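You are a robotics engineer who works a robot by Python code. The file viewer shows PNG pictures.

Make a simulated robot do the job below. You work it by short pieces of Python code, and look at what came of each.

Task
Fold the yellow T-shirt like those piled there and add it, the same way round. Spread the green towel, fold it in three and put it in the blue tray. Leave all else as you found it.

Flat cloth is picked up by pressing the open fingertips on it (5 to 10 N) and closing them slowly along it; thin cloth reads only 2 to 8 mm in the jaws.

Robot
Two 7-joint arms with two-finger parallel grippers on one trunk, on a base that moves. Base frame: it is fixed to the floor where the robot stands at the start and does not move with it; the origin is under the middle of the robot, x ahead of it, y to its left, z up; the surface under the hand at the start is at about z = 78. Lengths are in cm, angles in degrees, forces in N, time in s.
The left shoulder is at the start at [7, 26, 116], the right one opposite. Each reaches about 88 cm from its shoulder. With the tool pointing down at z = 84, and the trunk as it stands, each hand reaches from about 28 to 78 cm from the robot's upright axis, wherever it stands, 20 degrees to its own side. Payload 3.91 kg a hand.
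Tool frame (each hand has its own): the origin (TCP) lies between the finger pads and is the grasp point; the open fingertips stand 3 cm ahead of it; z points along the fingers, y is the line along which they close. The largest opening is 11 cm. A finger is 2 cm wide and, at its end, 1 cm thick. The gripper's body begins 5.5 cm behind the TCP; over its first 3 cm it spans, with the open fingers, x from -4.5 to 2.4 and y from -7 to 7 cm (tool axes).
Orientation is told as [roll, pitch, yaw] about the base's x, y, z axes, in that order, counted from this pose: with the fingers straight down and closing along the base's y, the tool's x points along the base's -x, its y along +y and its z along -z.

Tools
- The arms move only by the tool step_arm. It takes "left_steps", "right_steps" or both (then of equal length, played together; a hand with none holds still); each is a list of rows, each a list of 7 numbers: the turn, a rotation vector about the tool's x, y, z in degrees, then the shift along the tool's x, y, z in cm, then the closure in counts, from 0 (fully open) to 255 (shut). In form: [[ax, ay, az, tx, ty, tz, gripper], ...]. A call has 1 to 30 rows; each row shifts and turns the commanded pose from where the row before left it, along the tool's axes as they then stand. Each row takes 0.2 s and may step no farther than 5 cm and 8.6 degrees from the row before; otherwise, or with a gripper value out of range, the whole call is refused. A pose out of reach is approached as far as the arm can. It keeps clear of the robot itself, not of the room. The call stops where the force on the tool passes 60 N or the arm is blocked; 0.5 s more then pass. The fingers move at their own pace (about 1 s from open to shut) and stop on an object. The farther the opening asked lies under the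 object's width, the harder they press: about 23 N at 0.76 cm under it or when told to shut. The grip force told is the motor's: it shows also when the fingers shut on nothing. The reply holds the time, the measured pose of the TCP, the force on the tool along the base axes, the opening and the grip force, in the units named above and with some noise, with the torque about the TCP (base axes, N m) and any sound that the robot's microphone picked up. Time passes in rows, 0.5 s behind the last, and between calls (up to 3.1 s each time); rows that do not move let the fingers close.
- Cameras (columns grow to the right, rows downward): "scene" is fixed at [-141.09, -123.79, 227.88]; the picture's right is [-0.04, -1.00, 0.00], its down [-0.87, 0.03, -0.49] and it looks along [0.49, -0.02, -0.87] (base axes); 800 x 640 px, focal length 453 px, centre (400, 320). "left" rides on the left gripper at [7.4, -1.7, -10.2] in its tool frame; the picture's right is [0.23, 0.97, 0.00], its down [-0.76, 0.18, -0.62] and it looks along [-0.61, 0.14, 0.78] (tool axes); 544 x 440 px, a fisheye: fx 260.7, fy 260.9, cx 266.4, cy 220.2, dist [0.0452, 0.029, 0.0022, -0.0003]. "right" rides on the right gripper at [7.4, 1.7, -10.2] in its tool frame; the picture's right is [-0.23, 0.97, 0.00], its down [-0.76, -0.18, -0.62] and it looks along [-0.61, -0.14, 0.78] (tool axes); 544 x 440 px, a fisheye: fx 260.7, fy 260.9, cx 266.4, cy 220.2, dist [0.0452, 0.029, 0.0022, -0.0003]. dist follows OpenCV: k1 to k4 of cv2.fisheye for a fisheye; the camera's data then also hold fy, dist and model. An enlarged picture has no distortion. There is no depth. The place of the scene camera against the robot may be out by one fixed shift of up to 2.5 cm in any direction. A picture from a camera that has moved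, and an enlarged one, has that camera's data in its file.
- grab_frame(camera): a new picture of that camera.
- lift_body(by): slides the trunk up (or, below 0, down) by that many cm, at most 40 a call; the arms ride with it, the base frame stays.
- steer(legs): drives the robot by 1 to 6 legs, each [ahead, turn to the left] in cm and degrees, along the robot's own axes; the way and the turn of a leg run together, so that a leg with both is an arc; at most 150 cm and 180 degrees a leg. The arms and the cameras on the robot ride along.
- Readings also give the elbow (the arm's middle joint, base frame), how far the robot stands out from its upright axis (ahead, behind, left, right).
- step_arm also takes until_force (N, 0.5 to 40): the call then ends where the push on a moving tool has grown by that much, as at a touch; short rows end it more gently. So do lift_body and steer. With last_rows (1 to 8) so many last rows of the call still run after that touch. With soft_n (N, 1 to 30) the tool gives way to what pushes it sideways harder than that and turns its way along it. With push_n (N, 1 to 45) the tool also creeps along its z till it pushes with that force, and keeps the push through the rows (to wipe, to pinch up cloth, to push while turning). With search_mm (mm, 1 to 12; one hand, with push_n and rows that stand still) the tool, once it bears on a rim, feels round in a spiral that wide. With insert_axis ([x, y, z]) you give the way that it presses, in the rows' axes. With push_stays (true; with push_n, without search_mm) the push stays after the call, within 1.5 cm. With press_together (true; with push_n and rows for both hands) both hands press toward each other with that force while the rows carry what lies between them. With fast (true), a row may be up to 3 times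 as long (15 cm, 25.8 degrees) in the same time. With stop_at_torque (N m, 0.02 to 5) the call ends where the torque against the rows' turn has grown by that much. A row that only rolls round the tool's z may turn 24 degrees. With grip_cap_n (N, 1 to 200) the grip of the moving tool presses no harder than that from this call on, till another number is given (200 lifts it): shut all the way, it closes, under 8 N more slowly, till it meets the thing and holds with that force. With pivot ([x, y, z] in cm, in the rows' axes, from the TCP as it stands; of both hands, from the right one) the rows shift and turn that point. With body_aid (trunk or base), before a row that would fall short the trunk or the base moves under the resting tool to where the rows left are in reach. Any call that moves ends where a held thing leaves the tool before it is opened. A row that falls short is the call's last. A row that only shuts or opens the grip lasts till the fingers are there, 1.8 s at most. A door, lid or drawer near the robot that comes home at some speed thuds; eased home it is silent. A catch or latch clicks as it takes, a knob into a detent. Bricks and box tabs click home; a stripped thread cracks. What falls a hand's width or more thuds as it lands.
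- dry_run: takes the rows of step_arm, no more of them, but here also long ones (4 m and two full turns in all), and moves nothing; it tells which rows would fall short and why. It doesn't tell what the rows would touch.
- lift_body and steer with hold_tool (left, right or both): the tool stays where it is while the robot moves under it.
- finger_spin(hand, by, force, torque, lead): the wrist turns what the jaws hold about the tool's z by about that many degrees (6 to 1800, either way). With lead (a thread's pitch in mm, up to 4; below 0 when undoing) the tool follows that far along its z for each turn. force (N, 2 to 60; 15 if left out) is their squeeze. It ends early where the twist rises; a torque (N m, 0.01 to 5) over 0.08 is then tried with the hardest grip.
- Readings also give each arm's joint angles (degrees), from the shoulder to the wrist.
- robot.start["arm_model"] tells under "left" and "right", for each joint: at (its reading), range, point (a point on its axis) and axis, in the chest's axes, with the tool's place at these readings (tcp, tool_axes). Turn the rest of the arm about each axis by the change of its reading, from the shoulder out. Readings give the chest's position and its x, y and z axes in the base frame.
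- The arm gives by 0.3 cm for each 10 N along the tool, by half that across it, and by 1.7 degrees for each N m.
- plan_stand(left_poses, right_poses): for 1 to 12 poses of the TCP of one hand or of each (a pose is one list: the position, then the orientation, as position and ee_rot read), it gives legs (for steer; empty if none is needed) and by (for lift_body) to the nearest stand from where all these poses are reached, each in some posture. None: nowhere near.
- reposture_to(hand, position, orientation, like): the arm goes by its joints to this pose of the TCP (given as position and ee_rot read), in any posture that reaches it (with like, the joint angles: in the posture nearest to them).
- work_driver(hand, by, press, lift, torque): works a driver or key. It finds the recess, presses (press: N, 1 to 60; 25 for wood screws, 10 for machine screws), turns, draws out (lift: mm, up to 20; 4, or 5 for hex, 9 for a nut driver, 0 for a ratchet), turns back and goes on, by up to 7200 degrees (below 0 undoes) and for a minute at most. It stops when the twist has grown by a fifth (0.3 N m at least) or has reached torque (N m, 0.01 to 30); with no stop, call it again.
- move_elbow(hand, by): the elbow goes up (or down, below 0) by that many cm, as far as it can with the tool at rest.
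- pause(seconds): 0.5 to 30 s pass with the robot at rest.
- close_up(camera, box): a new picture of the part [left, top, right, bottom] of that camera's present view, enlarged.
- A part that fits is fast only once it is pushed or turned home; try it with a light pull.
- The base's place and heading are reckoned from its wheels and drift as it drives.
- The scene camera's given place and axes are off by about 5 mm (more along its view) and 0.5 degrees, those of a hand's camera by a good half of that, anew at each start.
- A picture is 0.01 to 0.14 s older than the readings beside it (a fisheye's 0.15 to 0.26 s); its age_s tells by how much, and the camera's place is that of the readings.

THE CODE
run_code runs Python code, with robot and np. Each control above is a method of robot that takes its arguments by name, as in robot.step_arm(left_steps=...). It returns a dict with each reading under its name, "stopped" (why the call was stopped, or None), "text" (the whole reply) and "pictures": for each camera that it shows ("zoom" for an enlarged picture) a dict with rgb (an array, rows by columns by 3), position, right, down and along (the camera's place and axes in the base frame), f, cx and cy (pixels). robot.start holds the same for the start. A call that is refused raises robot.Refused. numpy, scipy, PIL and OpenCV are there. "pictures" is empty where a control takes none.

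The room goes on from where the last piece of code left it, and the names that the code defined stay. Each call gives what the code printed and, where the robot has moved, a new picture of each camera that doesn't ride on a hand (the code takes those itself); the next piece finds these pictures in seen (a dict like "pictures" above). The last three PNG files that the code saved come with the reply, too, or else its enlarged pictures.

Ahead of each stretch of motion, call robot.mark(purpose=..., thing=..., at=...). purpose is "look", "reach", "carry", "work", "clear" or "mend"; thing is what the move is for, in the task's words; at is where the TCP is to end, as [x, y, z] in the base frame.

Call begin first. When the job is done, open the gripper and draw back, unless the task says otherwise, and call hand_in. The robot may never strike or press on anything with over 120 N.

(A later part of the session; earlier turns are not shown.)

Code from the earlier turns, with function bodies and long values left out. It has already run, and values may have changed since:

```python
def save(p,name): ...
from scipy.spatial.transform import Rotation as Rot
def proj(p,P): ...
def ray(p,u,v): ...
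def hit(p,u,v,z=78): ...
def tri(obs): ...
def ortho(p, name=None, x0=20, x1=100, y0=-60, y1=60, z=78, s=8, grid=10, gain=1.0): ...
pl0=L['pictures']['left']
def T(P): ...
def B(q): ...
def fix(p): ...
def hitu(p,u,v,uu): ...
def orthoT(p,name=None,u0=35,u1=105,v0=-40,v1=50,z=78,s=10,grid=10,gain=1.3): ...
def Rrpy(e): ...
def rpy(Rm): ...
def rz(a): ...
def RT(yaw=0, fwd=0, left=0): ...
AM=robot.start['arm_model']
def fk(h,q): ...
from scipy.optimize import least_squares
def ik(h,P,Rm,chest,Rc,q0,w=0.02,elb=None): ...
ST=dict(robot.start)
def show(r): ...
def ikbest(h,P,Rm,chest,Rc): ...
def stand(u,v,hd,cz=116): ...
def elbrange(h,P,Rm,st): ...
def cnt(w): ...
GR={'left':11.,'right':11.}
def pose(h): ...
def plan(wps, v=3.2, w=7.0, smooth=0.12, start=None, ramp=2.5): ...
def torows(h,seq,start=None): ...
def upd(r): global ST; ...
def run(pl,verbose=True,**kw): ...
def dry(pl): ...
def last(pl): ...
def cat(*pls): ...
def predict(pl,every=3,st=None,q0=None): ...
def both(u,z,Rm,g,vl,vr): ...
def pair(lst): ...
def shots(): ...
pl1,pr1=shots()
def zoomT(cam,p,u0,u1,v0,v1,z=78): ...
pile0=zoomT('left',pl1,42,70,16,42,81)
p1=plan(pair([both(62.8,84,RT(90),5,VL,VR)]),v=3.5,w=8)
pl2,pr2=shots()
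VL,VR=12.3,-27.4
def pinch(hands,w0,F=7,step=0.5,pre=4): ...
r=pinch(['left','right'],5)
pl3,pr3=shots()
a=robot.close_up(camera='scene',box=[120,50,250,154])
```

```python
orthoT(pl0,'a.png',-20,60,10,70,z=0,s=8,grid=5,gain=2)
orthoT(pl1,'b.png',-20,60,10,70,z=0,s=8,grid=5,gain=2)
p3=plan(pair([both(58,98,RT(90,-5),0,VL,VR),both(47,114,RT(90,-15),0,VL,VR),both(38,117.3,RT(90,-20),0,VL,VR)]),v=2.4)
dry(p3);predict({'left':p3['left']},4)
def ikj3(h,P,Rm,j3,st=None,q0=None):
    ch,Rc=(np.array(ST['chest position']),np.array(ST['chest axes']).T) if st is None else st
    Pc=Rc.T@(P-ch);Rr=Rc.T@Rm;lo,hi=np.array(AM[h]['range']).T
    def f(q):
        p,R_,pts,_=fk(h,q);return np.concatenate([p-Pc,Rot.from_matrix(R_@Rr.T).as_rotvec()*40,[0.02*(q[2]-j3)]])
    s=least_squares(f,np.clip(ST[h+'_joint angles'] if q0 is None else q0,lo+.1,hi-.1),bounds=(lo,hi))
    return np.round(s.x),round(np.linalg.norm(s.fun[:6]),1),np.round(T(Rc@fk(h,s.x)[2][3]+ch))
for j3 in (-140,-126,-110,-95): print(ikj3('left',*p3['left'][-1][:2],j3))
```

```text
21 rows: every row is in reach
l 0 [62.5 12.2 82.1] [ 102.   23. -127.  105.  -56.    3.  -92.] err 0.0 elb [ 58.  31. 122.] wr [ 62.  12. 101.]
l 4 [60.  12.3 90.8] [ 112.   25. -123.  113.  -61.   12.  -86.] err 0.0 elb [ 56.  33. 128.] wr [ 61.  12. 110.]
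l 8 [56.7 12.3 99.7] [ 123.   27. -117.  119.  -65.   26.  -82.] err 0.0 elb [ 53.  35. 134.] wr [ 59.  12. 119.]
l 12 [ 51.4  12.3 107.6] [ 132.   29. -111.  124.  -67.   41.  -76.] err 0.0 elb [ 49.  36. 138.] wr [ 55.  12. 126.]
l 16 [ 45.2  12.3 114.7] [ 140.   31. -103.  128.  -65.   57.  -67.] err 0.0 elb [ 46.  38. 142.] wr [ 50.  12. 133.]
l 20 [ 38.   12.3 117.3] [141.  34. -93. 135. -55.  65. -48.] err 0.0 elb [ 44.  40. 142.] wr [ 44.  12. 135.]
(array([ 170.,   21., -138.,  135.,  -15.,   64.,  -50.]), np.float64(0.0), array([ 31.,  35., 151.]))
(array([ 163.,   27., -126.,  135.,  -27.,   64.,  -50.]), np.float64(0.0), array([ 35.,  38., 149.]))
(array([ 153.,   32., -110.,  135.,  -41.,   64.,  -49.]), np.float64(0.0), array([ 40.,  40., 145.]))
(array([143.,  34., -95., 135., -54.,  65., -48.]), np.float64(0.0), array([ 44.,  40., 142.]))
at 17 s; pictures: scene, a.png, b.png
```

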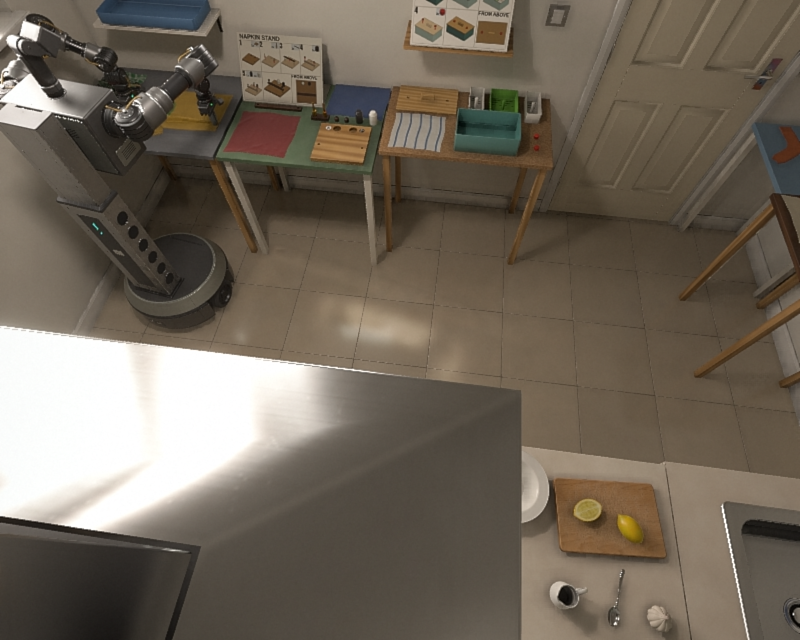

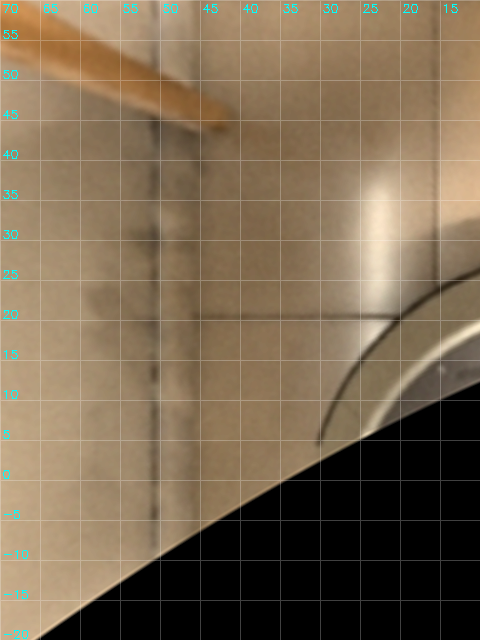

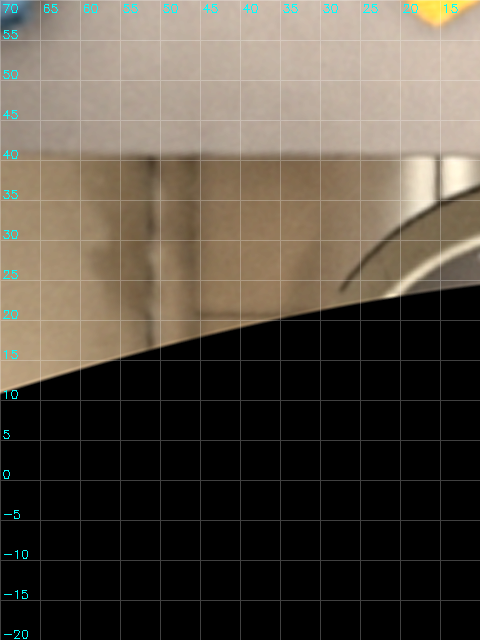

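```python
for cz in (126,131):
    st=(np.array(ST['chest position'])+[0,0,cz-116],np.array(ST['chest axes']).T)
    print(cz)
    for P,Rm in [([38,9,117.3],RT(90,-15)),([38,9,117.3],RT(90,-5)),([40,10,117.3],RT(90,-10)),([56,11,100],RT(90,-8))]:
        print(P,[ (ikj3('left',B(P),Rm,j3,st)[1:]) for j3 in (-126,-110,-100)], ikj3('right',B([P[0],P[1]-39.7,P[2]]),Rm,-115,st))
    print('end',ikj3('left',B([74,12.3,81.5]),RT(90),-130,st),ikj3('right',B([74,-27.4,81.5]),RT(90),-130,st),ikj3('right',B([74,-27.4,81.5]),RT(90,8),-130,st))
```

```text
126
[38, 9, 117.3] [(np.float64(0.0), array([ 41.,  30., 158.])), (np.float64(0.0), array([ 46.,  33., 153.])), (np.float64(0.0), array([ 49.,  33., 150.]))] (array([ 138.,   39., -115.,  138.,  -69.,   45.,   87.]), np.float64(0.0), array([ 31., -52., 148.]))
[38, 9, 117.3] [(np.float64(1.3), array([ 32.,  23., 162.])), (np.float64(1.4), array([ 34.,  25., 162.])), (np.float64(1.4), array([ 36.,  26., 161.]))] (array([ 144.,   41., -116.,  144.,  -64.,   37.,   92.]), np.float64(0.0), array([ 28., -52., 150.]))
[40, 10, 117.3] [(np.float64(0.0), array([ 41.,  31., 158.])), (np.float64(0.0), array([ 46.,  34., 153.])), (np.float64(0.0), array([ 48.,  34., 151.]))] (array([ 139.,   38., -115.,  137.,  -67.,   40.,   88.]), np.float64(0.0), array([ 31., -51., 149.]))
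[56, 11, 100] [(np.float64(0.0), array([ 56.,  31., 139.])), (np.float64(0.0), array([ 57.,  34., 133.])), (np.float64(0.0), array([ 57.,  34., 130.]))] (array([ 105.,   26., -115.,  102.,  -73.,   17.,   65.]), np.float64(0.0), array([ 45., -46., 134.]))
end (array([  86.,   13., -130.,   62.,  -51.,   14., -115.]), np.float64(0.0), array([ 59.,  25., 121.])) (array([  77.,   -7., -141.,   20.,  -54.,   38.,   36.]), np.float64(0.1), array([ 49., -26., 115.])) (array([  83.,    5., -130.,   46.,  -48.,   15.,   45.]), np.float64(0.0), array([ 50., -33., 119.]))
131
[38, 9, 117.3] [(np.float64(0.5), array([ 43.,  24., 162.])), (np.float64(0.6), array([ 46.,  27., 160.])), (np.float64(0.7), array([ 47.,  28., 158.]))] (array([ 130.,   40., -115.,  140.,  -68.,   36.,   89.]), np.float64(0.0), array([ 34., -52., 150.]))
[38, 9, 117.3] [(np.float64(2.7), array([ 36.,  18., 165.])), (np.float64(2.7), array([ 37.,  19., 165.])), (np.float64(2.7), array([ 38.,  20., 165.]))] (array([ 151.,   27., -147.,  144.,  -39.,   23.,   89.]), np.float64(0.8), array([ 29., -45., 160.]))
[40, 10, 117.3] [(np.float64(0.7), array([ 41.,  24., 163.])), (np.float64(0.8), array([ 44.,  27., 161.])), (np.float64(0.8), array([ 45.,  28., 160.]))] (array([ 130.,   38., -115.,  140.,  -67.,   31.,   91.]), np.float64(0.0), array([ 35., -51., 151.]))
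[56, 11, 100] [(np.float64(0.0), array([ 58.,  31., 139.])), (np.float64(0.0), array([ 58.,  33., 134.])), (np.float64(0.0), array([ 58.,  34., 130.]))] (array([  99.,   26., -115.,  100.,  -71.,   11.,   64.]), np.float64(0.0), array([ 46., -46., 135.]))
end (array([  79.,   10., -130.,   52.,  -49.,   15., -119.]), np.float64(0.0), array([ 58.,  23., 122.])) (array([  72.,   -7., -147.,   18.,  -45.,   40.,   43.]), np.float64(1.2), array([ 48., -26., 117.])) (array([  74.,   -0., -130.,   31.,  -46.,   18.,   38.]), np.float64(0.0), array([ 49., -30., 119.]))
at 17 s; pictures: none, as the robot has not moved
```

```python
robot.mark(purpose='work',thing='yellow T-shirt',at=list(map(float,B([39,10.8,117.3]))))
r=upd(robot.lift_body(by=8));show(r)
pl4,pr4=shots();save(pl4,'a.png');save(pr4,'b.png')
def scene(box=[100,30,260,158],name='c.png'):
    q=fix(robot.close_up(camera='scene',box=box)['pictures']['zoom']);save(q,name);return q
zs=scene()
```

```text
left T [62.85 12.24 88.76] rot [-0.1, 0.0, 80.6] F [-0.4, -0.3, -0.1] w 0.39 22.7 elbT [ 58.22  31.22 128.6 ] q [100.2, 22.2, -127.2, 103.7, -55.6, 1.6, -92.5]
right T [ 62.81 -27.44  88.75] rot [0.0, -0.1, 80.8] F [-0.2, 0.7, -0.3] w 0.43 6.2 elbT [ 47.95 -41.6  127.4 ] q [98.1, 18.3, -125.6, 88.1, -57.1, 8.7, 61.2]
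t 18.3 stopped None base [10.18, -1.24, -17.9] chest [10.18, -1.57, 124.02] []
at 19 s; pictures: scene, a.png, b.png, c.png
```

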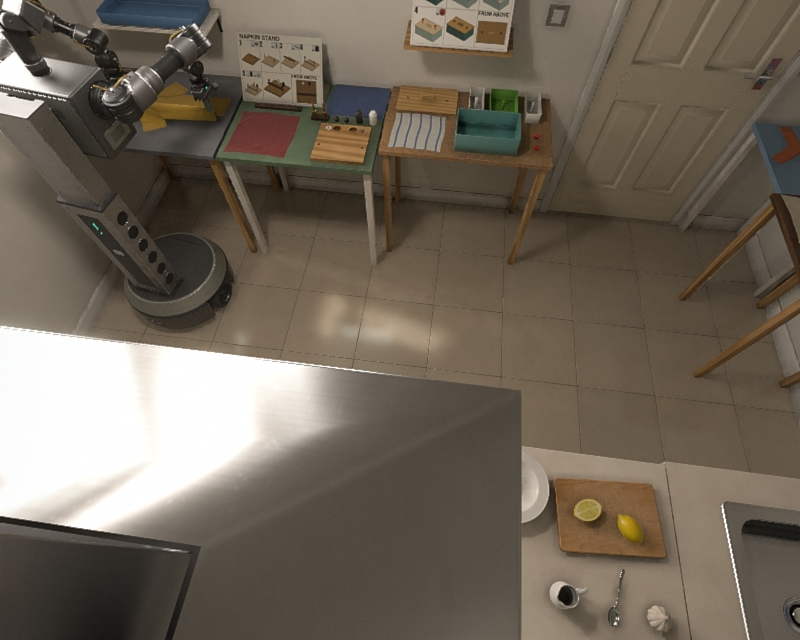

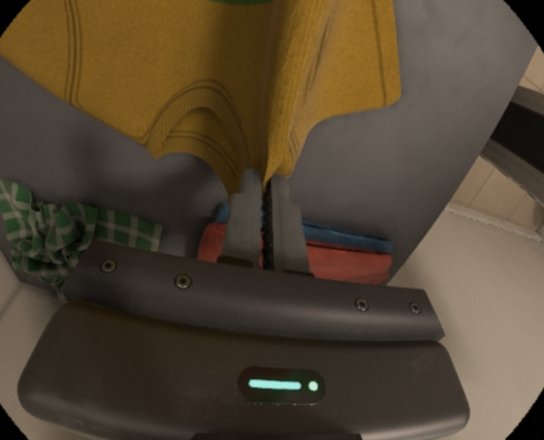

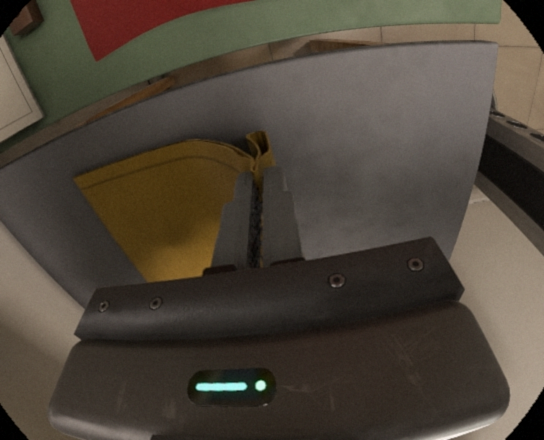

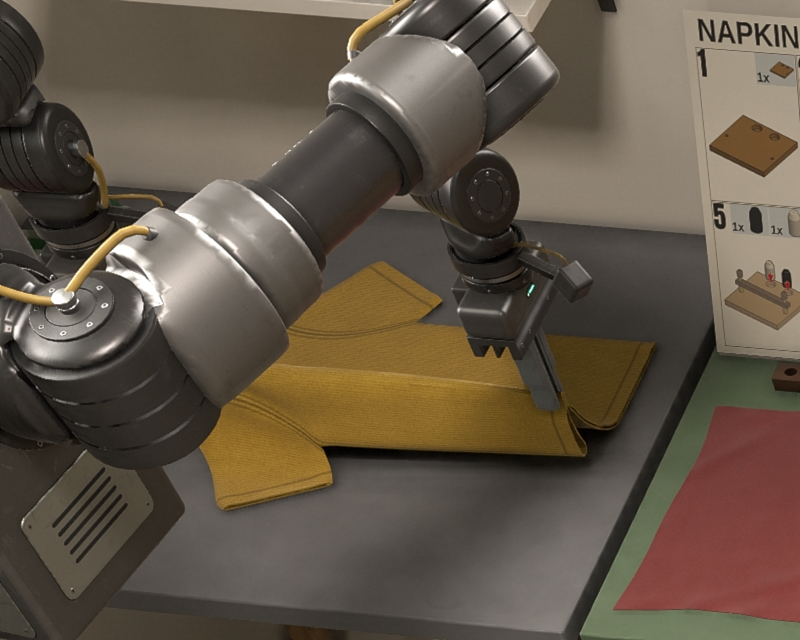

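```python
a=robot.close_up(camera='right',box=[195,100,315,220]);save(a['pictures']['zoom'],'a.png')
a=robot.close_up(camera='left',box=[195,110,335,250]);save(a['pictures']['zoom'],'b.png')
zs=scene([185,90,235,130])
```

```text
at 19 s; pictures: a.png, b.png, c.png
```

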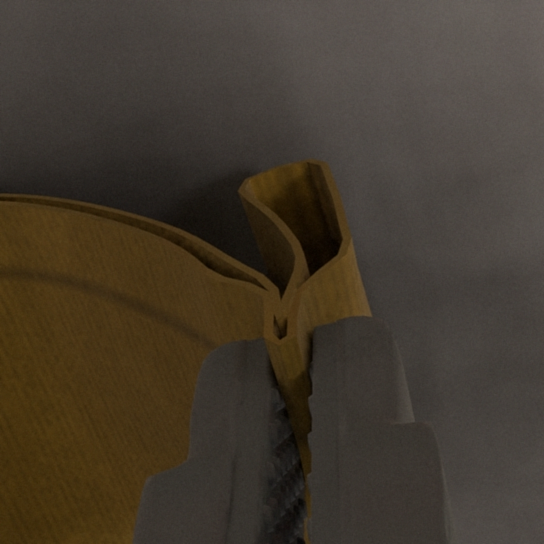

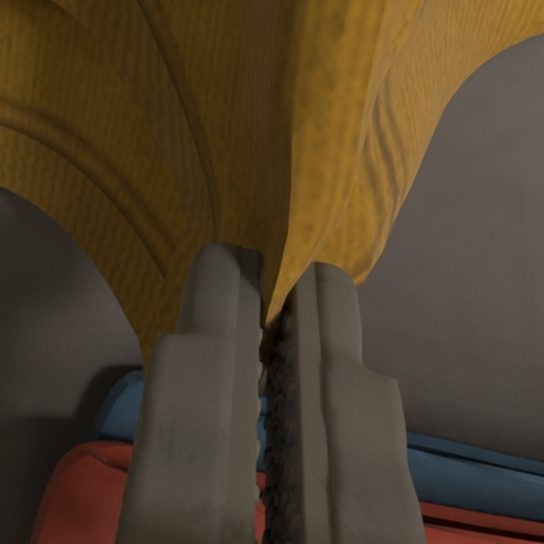

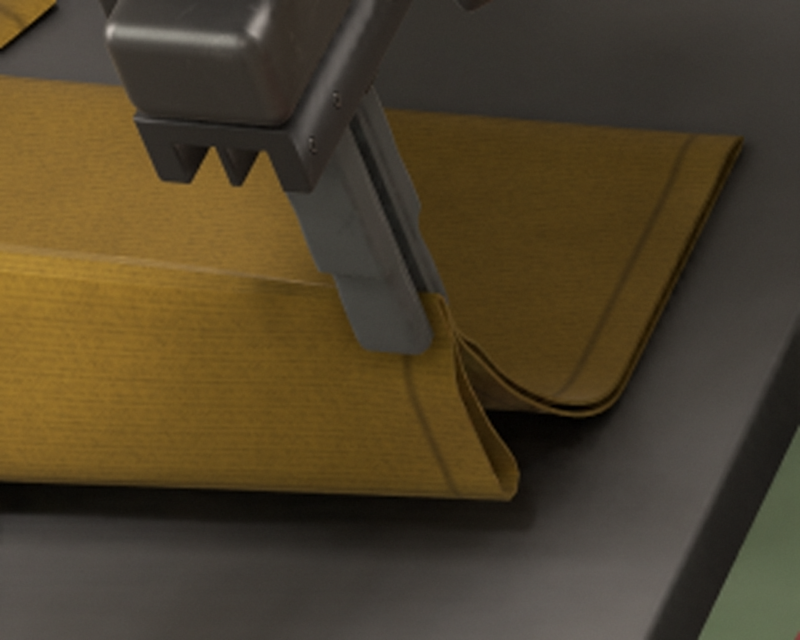

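```python
D=VL-VR
p3=plan(pair([both(58,102,RT(90,-5),0,VL-.5,VR-.5),both(48,114.5,RT(90,-11),0,VL-1.2,VR-1.2),both(39,117.5,RT(90,-14),0,VL-1.5,VR-1.5)]),v=2.2)
dry(p3)
run(p3)
pl5,pr5=shots();save(pl5,'a.png');save(pr5,'b.png');zs=scene([80,20,260,164])
```

```text
20 rows: every row is in reach
left T [ 38.91  10.86 117.67] rot [13.9, 0.0, 80.7] F [0.1, -0.2, -0.1] w 0.39 22.6 elbT [ 47.53  36.46 148.5 ] q [135.7, 28.9, -97.3, 143.0, -52.5, 45.8, -43.6]
right T [ 38.81 -28.79 117.56] rot [13.9, -0.1, 80.5] F [0.1, 0.2, -0.1] w 0.42 6.3 elbT [ 31.55 -50.36 147.4 ] q [139.1, 37.3, -110.4, 135.8, -69.6, 48.2, 89.2]
t 23.3 stopped None base [10.19, -1.24, -17.9] chest [10.07, -1.57, 124.03] [("left joints allow a turn about the tool's z of", [130.0, -220.0]), ("right joints allow a turn about the tool's z of", [80.0, -260.0])]
at 24 s; pictures: scene, a.png, b.png, c.png
```

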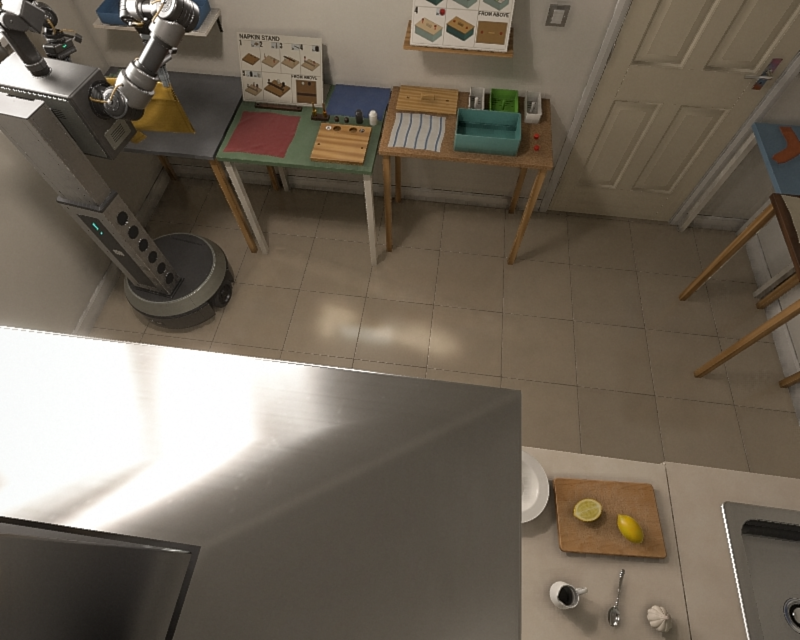

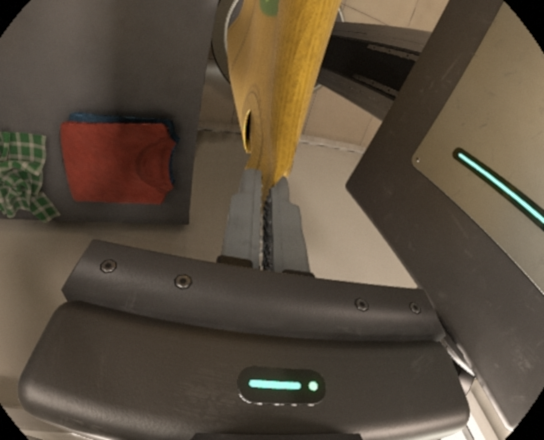

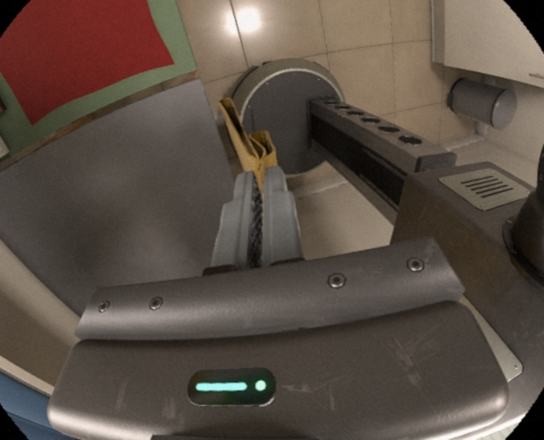

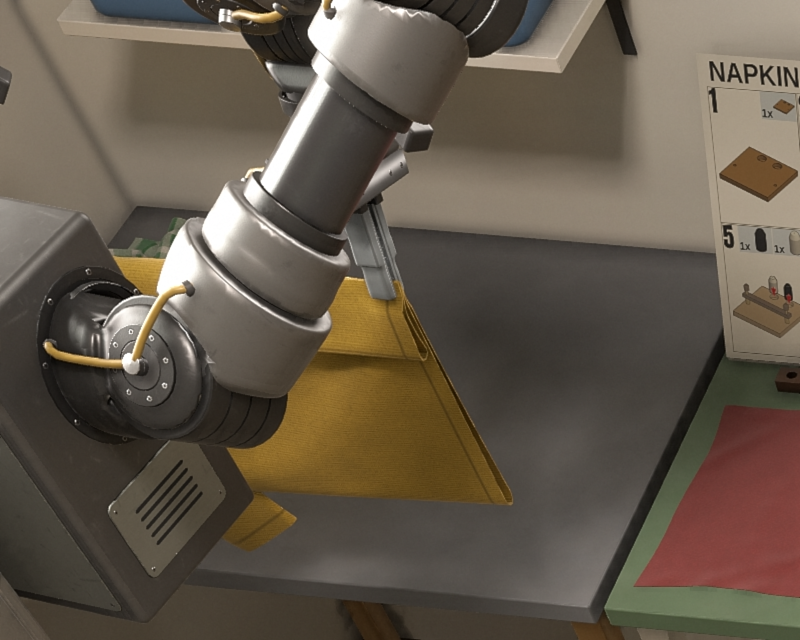

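```python
p4=plan(pair([both(41.5,113.3,RT(90,-14),0,VL-1.2,VR-1.2),both(58,99.5,RT(90,-10),0,VL,VR),both(74.3,82.2,RT(90,0),0,VL,VR)]),v=2.0)
dry(p4);predict(p4,5)
```

```text
27 rows: every row is in reach
l 0 [ 39.3  10.9 117. ] [135.  29. -98. 143. -53.  44. -45.] err 0.0 elb [ 48.  36. 148.] wr [ 44.  11. 135.]
l 5 [ 45.5  11.4 109.9] [ 125.   28. -108.  137.  -60.   32.  -60.] err 0.0 elb [ 52.  35. 143.] wr [ 50.  11. 128.]
l 10 [ 53.1  11.9 103.6] [ 117.   27. -117.  123.  -63.   23.  -77.] err 0.0 elb [ 55.  34. 139.] wr [ 57.  12. 122.]
l 15 [60.4 12.3 96.9] [ 109.   24. -123.  107.  -61.   18.  -91.] err 0.0 elb [ 57.  32. 134.] wr [ 63.  12. 116.]
l 20 [67.2 12.3 89.7] [ 101.   20. -129.   90.  -56.   14. -101.] err 0.0 elb [ 58.  30. 129.] wr [ 69.  12. 109.]
l 25 [73.8 12.3 82.8] [  91.   13. -133.   68.  -50.   16. -111.] err 0.0 elb [ 59.  26. 123.] wr [ 74.  12. 102.]
l 26 [74.3 12.3 82.2] [  91.   13. -134.   66.  -49.   17. -112.] err 0.0 elb [ 59.  25. 122.] wr [ 74.  12. 101.]
r 0 [ 39.2 -28.8 116.9] [ 138.   37. -111.  135.  -69.   47.   89.] err 0.0 elb [ 32. -50. 147.] wr [ 44. -29. 135.]
r 5 [ 45.5 -28.3 109.9] [ 127.   31. -117.  126.  -69.   34.   82.] err 0.0 elb [ 38. -48. 143.] wr [ 50. -28. 128.]
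r 10 [ 53.1 -27.8 103.6] [ 117.   25. -122.  109.  -67.   27.   72.] err 0.0 elb [ 43. -45. 139.] wr [ 57. -28. 122.]
r 15 [ 60.4 -27.4  96.9] [ 108.   17. -127.   91.  -63.   24.   63.] err 0.0 elb [ 47. -41. 134.] wr [ 63. -27. 116.]
r 20 [ 67.2 -27.4  89.7] [  99.   10. -132.   70.  -56.   24.   54.] err 0.0 elb [ 50. -37. 128.] wr [ 69. -27. 109.]
r 25 [ 73.8 -27.4  82.8] [  86.   -1. -142.   40.  -49.   34.   47.] err 0.0 elb [ 51. -30. 119.] wr [ 74. -27. 102.]
r 26 [ 74.3 -27.4  82.2] [  85.   -3. -144.   36.  -47.   37.   47.] err 0.0 elb [ 51. -29. 118.] wr [ 74. -27. 101.]
at 25 s; pictures: scene
```

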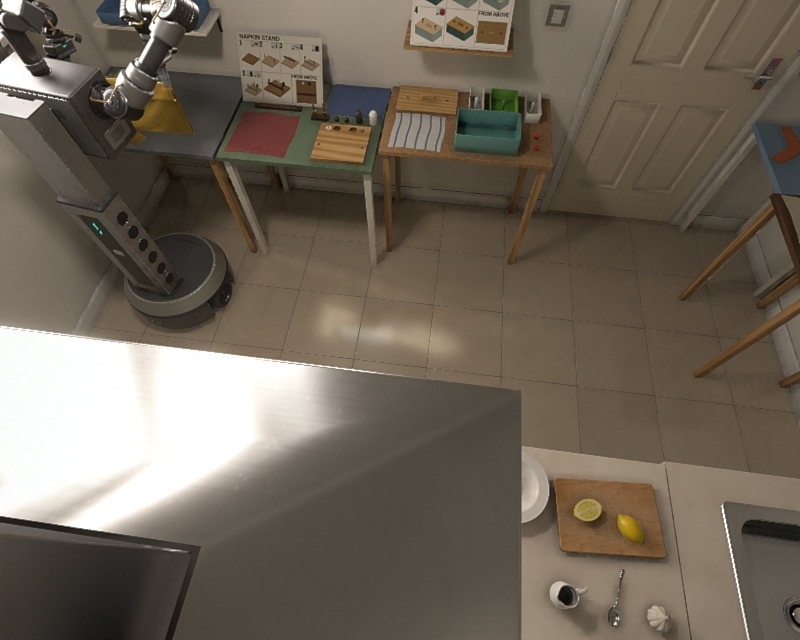

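```python
robot.mark(purpose='work',thing='yellow T-shirt',at=list(map(float,B([74.3,VL,82.2]))))
run(p4)
pl6,pr6=shots();save(pl6,'a.png');save(pr6,'b.png');zs=scene([100,40,260,168])
```

```text
left T [74.23 12.27 82.07] rot [0.4, 0.1, 80.5] F [-0.3, -0.2, 0.3] w 0.39 23.1 elbT [ 58.88  25.96 120.7 ] q [87.6, 14.3, -125.6, 64.0, -55.9, 13.2, -117.1]
right T [ 74.34 -27.46  82.28] rot [-0.2, 0.2, 80.8] F [0.2, 0.5, 0.2] w 0.42 5.6 elbT [ 50.39 -28.02 116.8 ] q [82.3, -3.2, -136.0, 29.3, -56.2, 33.3, 37.4]
t 31.4 stopped None base [10.18, -1.24, -17.9] chest [10.08, -1.55, 124.03] [("left joints allow a turn about the tool's z of", [70.0, -310.0]), ("right joints allow a turn about the tool's z of", [140.0, -220.0])]
at 31 s; pictures: scene, a.png, b.png, c.png
```

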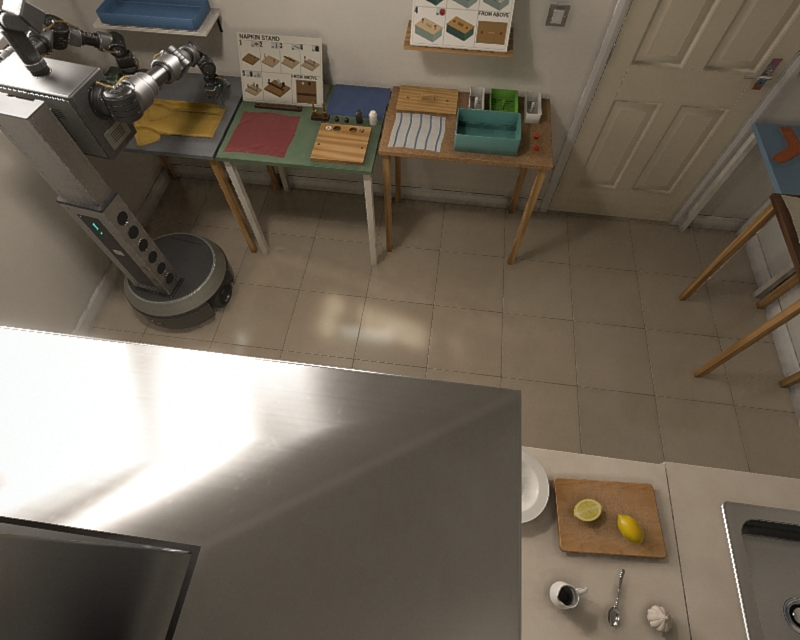

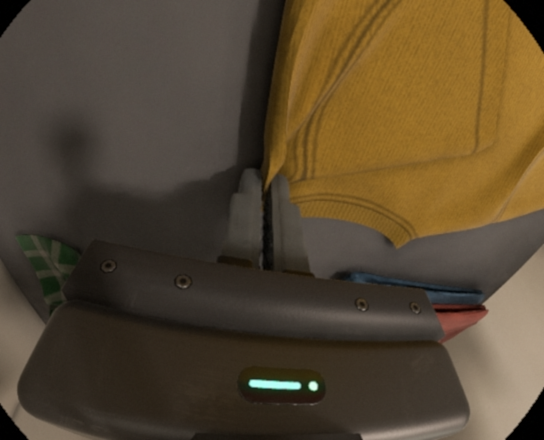

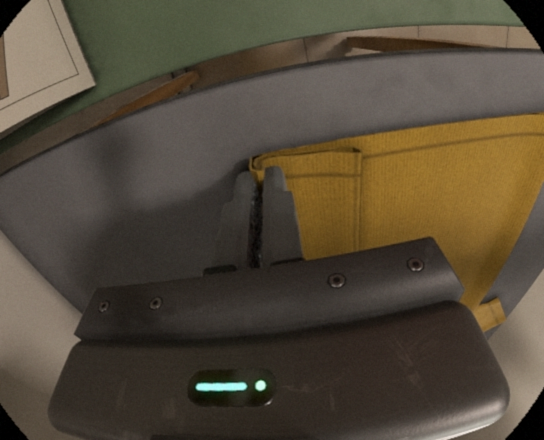

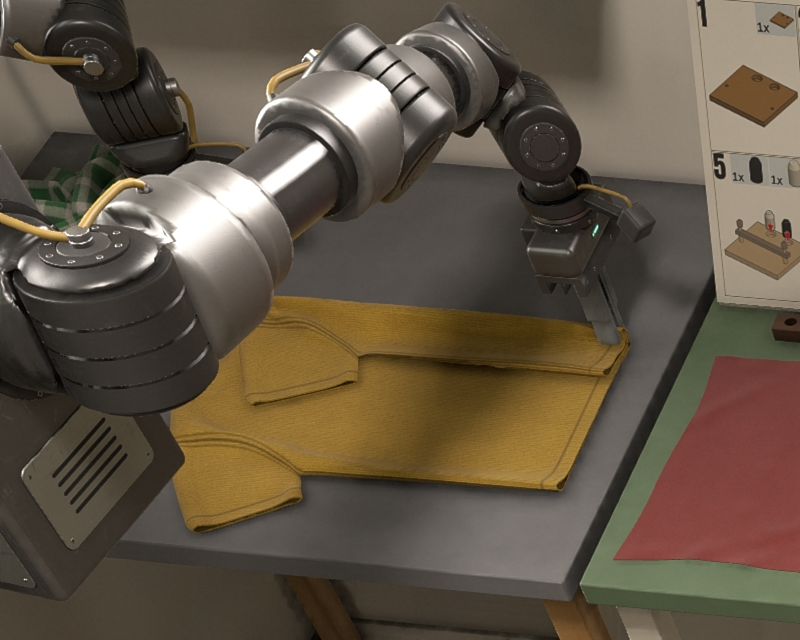

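```python
orthoT(zs,'a.png',35,85,-35,25,s=14,grid=5,z=78.3)
orthoT(pl6,'b.png',35,85,-35,25,s=14,grid=5,z=78.3)
orthoT(pr6,'c.png',35,85,-35,25,s=14,grid=5,z=78.3)
```

```text
at 31 s; pictures: a.png, b.png, c.png
```

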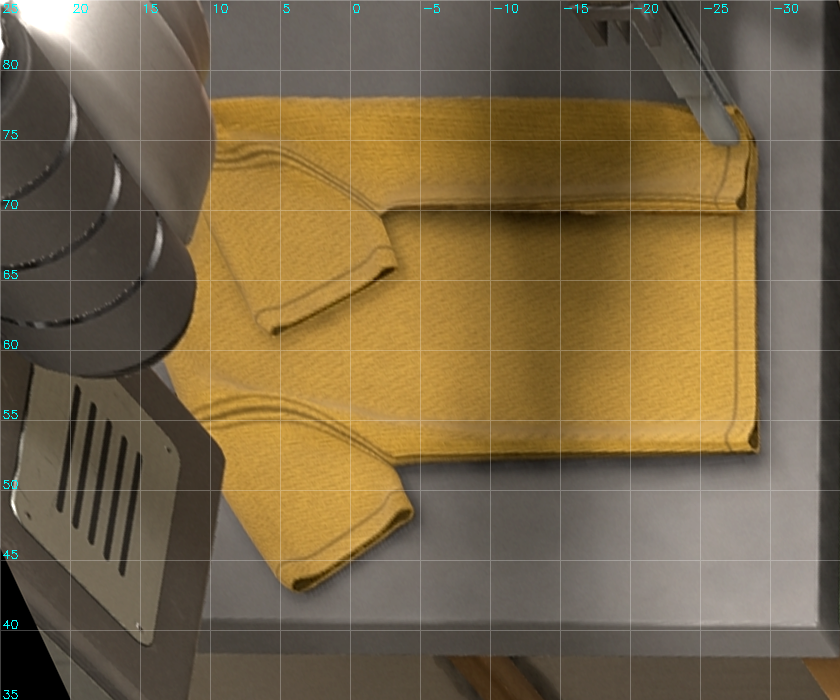

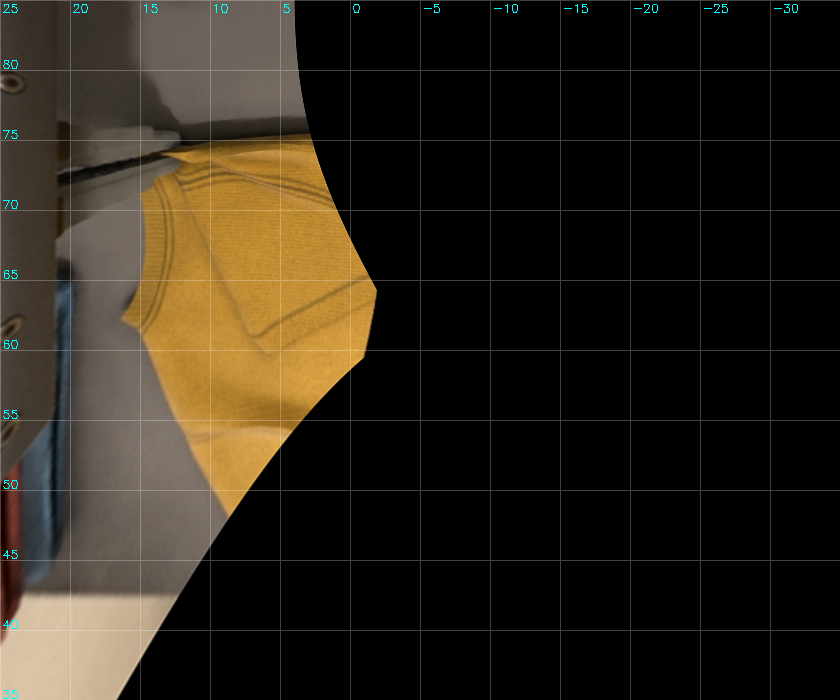

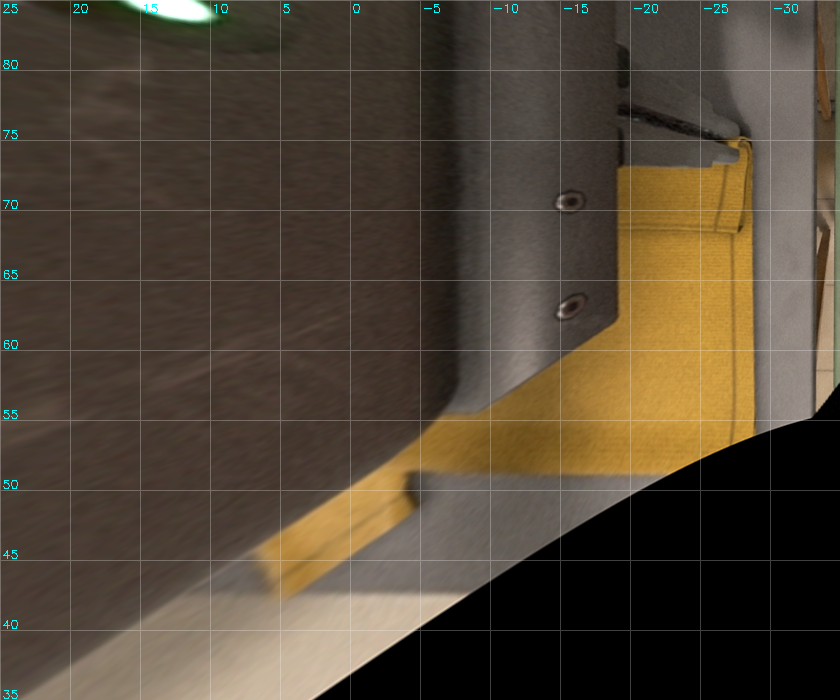

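```python
robot.mark(purpose='clear',thing='yellow T-shirt',at=list(map(float,B([74.5,VL,88]))))
pa=plan(pair([both(75.0,82.3,RT(90,3),1.6,VL,VR),both(75.3,82.8,RT(90,5),3.5,VL,VR)]),v=0.3,ramp=1)
pb=plan({'left':[([75,VL,88],RT(90,6),3.5),([62,8,93],RT(90,3),3.5),([45.6,3.2,94.5],RT(90),3.5)],
         'right':[([75,VR,88],RT(90,6),3.5),([66,VR,93],RT(90,3),3.5),([54,-27.3,94.5],RT(90),3.5)]},start=last(pa),v=3.2,smooth=.2)
pc=cat(pa,pb);dry(pc);predict({'left':pc['left']},4)
```

```text
18 rows: every row is in reach
l 0 [74.5 12.3 82.1] [  88.   15. -126.   65.  -55.   12. -117.] err 0.0 elb [ 59.  26. 121.] wr [ 74.  12. 101.]
l 4 [75.3 12.3 82.8] [  89.   16. -125.   68.  -54.    7. -115.] err 0.0 elb [ 59.  27. 121.] wr [ 74.  12. 102.]
l 8 [70.  10.7 89.9] [  97.   20. -121.   89.  -61.    3. -103.] err 0.0 elb [ 59.  30. 127.] wr [ 68.  11. 109.]
l 12 [58.4  6.9 93.3] [ 101.   18. -116.  113.  -66.   -1.  -79.] err 0.0 elb [ 58.  28. 130.] wr [ 58.   7. 112.]
l 16 [46.8  3.6 94.4] [ 101.    8. -112.  130.  -68.   -4.  -52.] err 0.0 elb [ 58.  22. 130.] wr [ 47.   4. 113.]
l 17 [45.6  3.2 94.5] [ 101.    7. -111.  132.  -68.   -5.  -49.] err 0.0 elb [ 58.  21. 130.] wr [ 46.   3. 114.]
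at 31 s; pictures: scene
```

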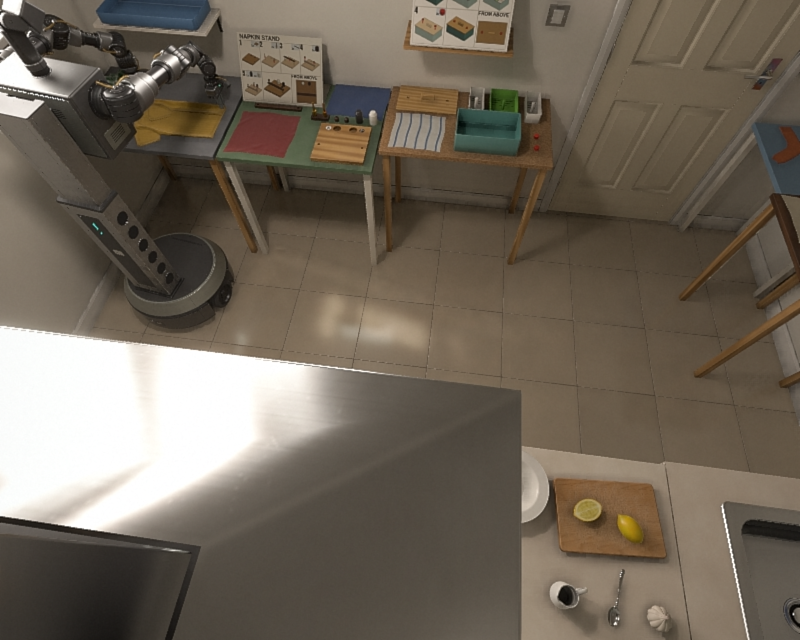

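```python
run(pc)
pl7,pr7=shots();zs=scene([100,40,260,168])
orthoT(pl7,'a.png',35,85,-35,25,s=14,grid=5,z=78.3);orthoT(pr7,'b.png',35,85,-35,25,s=14,grid=5,z=78.3)
save(zs,'c.png')
```

```text
left T [45.61  3.1  94.4 ] rot [-0.4, 0.1, 81.0] F [0.5, 0.0, 0.0] w 3.49 0.0 elbT [ 58.44  20.61 129.6 ] q [99.9, 6.7, -110.0, 131.7, -69.6, -5.2, -48.6]
right T [ 54.04 -27.23  94.48] rot [0.1, -0.1, 80.5] F [0.7, 0.3, 0.1] w 3.54 0.0 elbT [ 44.65 -47.42 128.8 ] q [99.8, 28.8, -112.0, 112.8, -70.7, 1.4, 74.1]
t 35.5 stopped None base [10.19, -1.24, -17.9] chest [10.11, -1.54, 124.08] [("left joints allow a turn about the tool's z of", [120.0, -220.0]), ("right joints allow a turn about the tool's z of", [100.0, -250.0])]
at 36 s; pictures: scene, a.png, b.png, c.png
```

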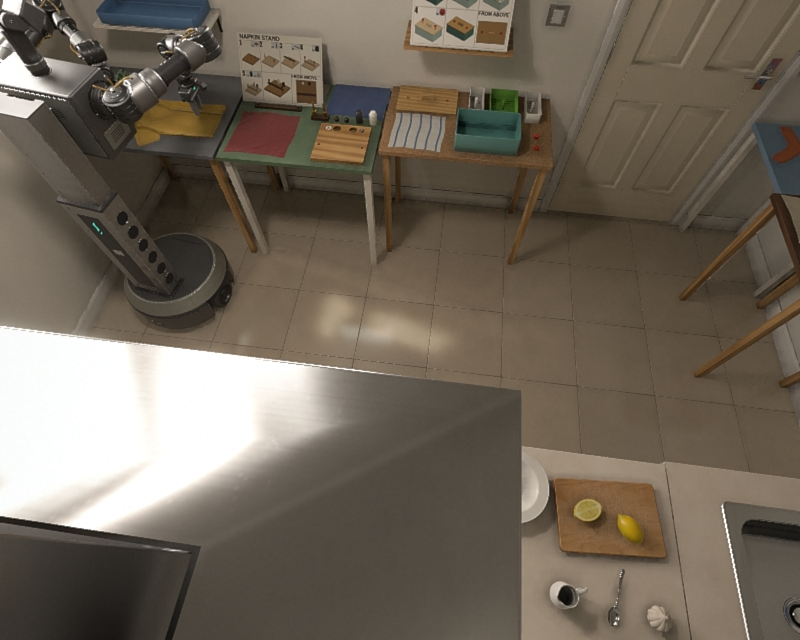

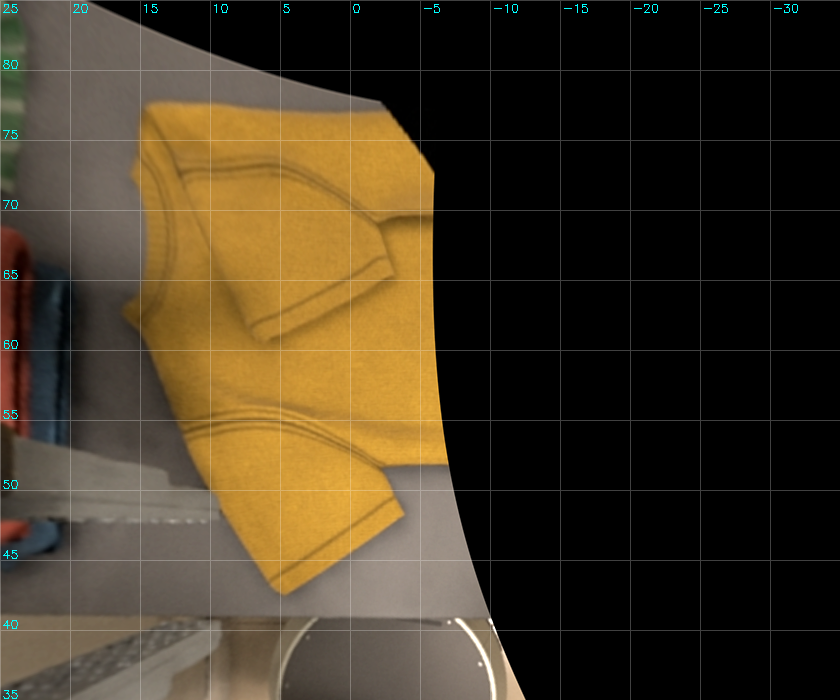

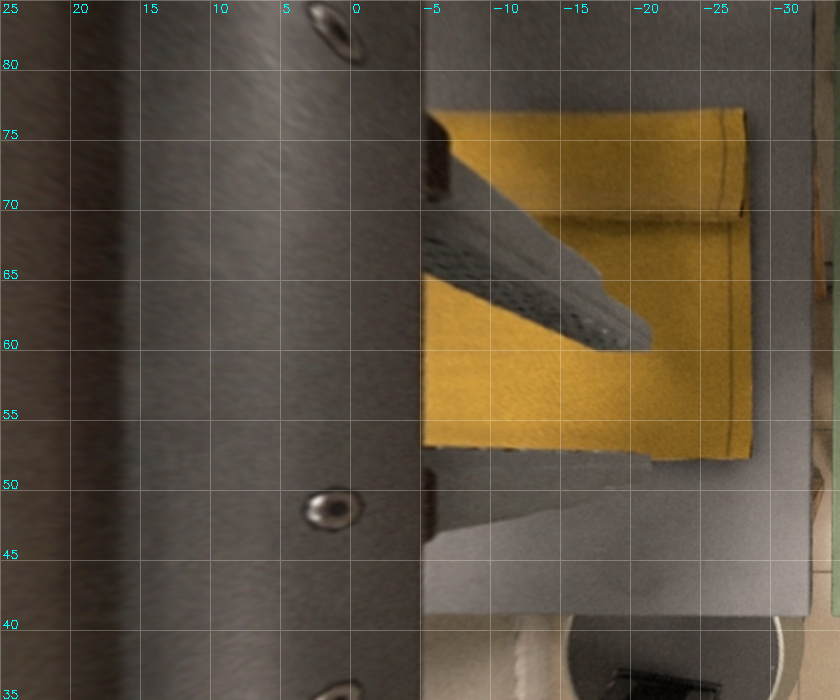

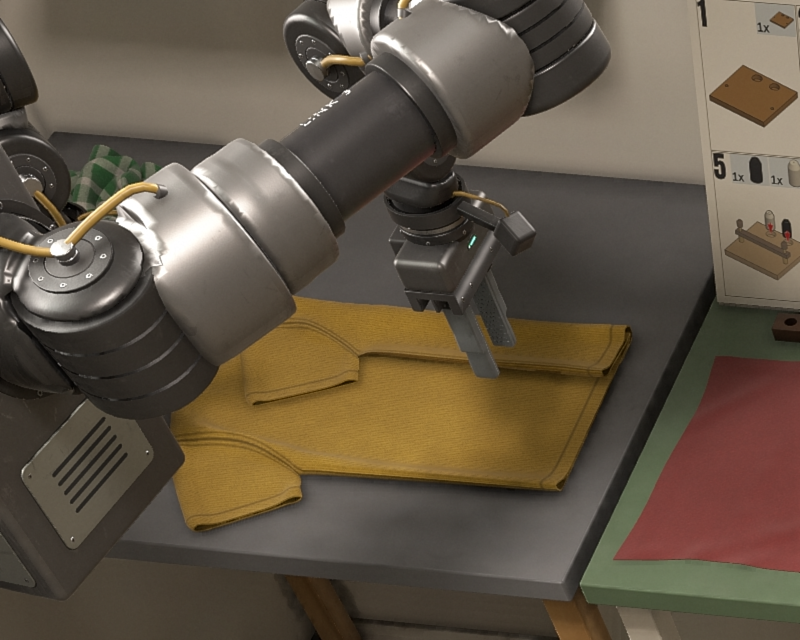

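```python
def pinch2(hs,w0,F=7,step=0.5,pre=3,post=3):
    # hs: {hand: direction (table frame) in which the hand drifts by half the closing, or None}
    ws=[w0]*pre+list(np.arange(w0-step,0.9,-step))+[0]*post;kw={}
    for h,d in hs.items():
        Rm=pose(h)[1];rows=[];wp=w0
        for w in ws:
            we=max(w,0.45);sh=np.zeros(3) if d is None else Rm.T@B(np.array(d,float))*(wp-we)/2;wp=we
            rows.append([0,0,0,float(sh[0]),float(sh[1]),0,cnt(w)])
        kw[h+'_steps']=rows;GR[h]=0
    r=upd(robot.step_arm(**kw,push_n=F));show(r);return r
robot.mark(purpose='reach',thing='yellow T-shirt',at=list(map(float,B([45.2,4.3,81.2]))))
r=upd(robot.lift_body(by=-10));show(r)
run(plan({'left':[([45.2,4.3,81.5],RT(90),3.5)],'right':[([54.15,-27.3,81.5],RT(90),3.5)]},v=1.3))
pl8,pr8=shots();save(pl8,'a.png');save(pr8,'b.png')
```

```text
left T [45.58  3.1  84.47] rot [-0.3, 0.1, 81.0] F [-0.1, 0.0, -0.6] w 3.49 0.0 elbT [ 58.35  20.5  119.9 ] q [100.3, 6.6, -110.7, 131.7, -68.7, -5.2, -48.7]
right T [ 54.03 -27.35  84.59] rot [0.1, -0.1, 80.5] F [0.0, -0.1, 0.0] w 3.54 0.1 elbT [ 44.63 -47.31 119.1 ] q [100.3, 28.7, -112.9, 112.8, -70.1, 1.7, 74.0]
t 37.4 stopped None base [10.19, -1.24, -17.9] chest [10.06, -1.54, 114.16] []
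left T [45.26  4.33 81.4 ] rot [0.2, 0.1, 80.5] F [0.2, 0.0, 0.1] w 3.49 0.0 elbT [ 58.83  21.39 116.9 ] q [96.0, 7.8, -113.6, 131.2, -68.5, -10.0, -51.3]
right T [ 54.15 -27.27  81.41] rot [0.2, -0.1, 80.5] F [0.2, -0.1, 0.4] w 3.54 0.1 elbT [ 45.09 -47.03 116.8 ] q [96.4, 28.1, -114.0, 110.5, -68.4, -1.6, 72.3]
t 39.0 stopped None base [10.19, -1.24, -17.9] chest [10.1, -1.56, 114.16] [("left joints allow a turn about the tool's z of", [120.0, -220.0]), ("right joints allow a turn about the tool's z of", [100.0, -250.0])]
at 39 s; pictures: scene, a.png, b.png
```

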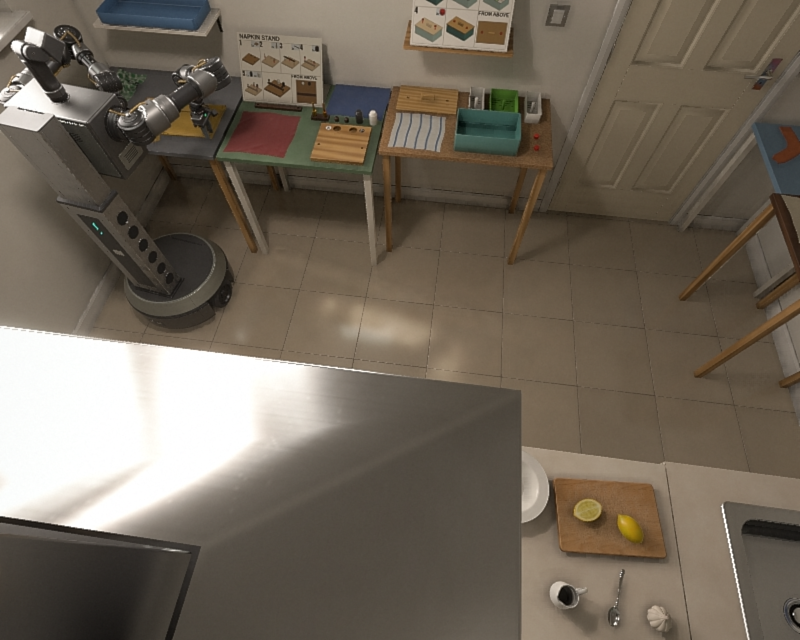

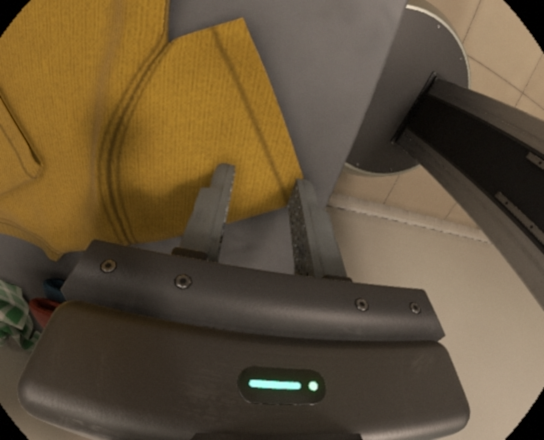

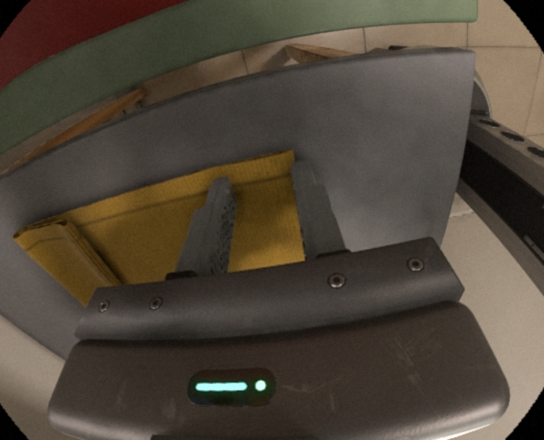

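```python
pinch2({'left':[1,0,0],'right':[1,0,0]},3.5)
a=robot.close_up(camera='left',box=[185,90,345,250]);save(a['pictures']['zoom'],'a.png')
a=robot.close_up(camera='right',box=[180,100,340,260]);save(a['pictures']['zoom'],'b.png')
zs=scene([120,70,240,166])
```

```text
left T [46.63  4.29 81.21] rot [0.0, 0.2, 80.4] F [-1.8, 1.4, 9.2] w 0.24 10.8 elbT [ 58.89  22.21 116.7 ] q [95.7, 9.2, -113.6, 128.7, -68.3, -9.4, -55.1]
right T [ 55.6  -27.21  81.28] rot [-0.4, 0.1, 81.0] F [-0.2, -0.4, 5.6] w 0.42 22.8 elbT [ 45.51 -46.46 116.6 ] q [96.1, 27.0, -113.8, 107.0, -68.3, -1.2, 69.6]
t 41.5 stopped None base [10.19, -1.24, -17.9] chest [9.98, -1.52, 114.16] [('left_mean force', [-1.73, 0.5, 6.66]), ('right_mean force', [-1.26, 0.21, 6.66]), ("left joints allow a turn about the tool's z of", [110.0, -220.0]), ("right joints allow a turn about the tool's z of", [100.0, -250.0])]
at 41 s; pictures: scene, a.png, b.png, c.png
```

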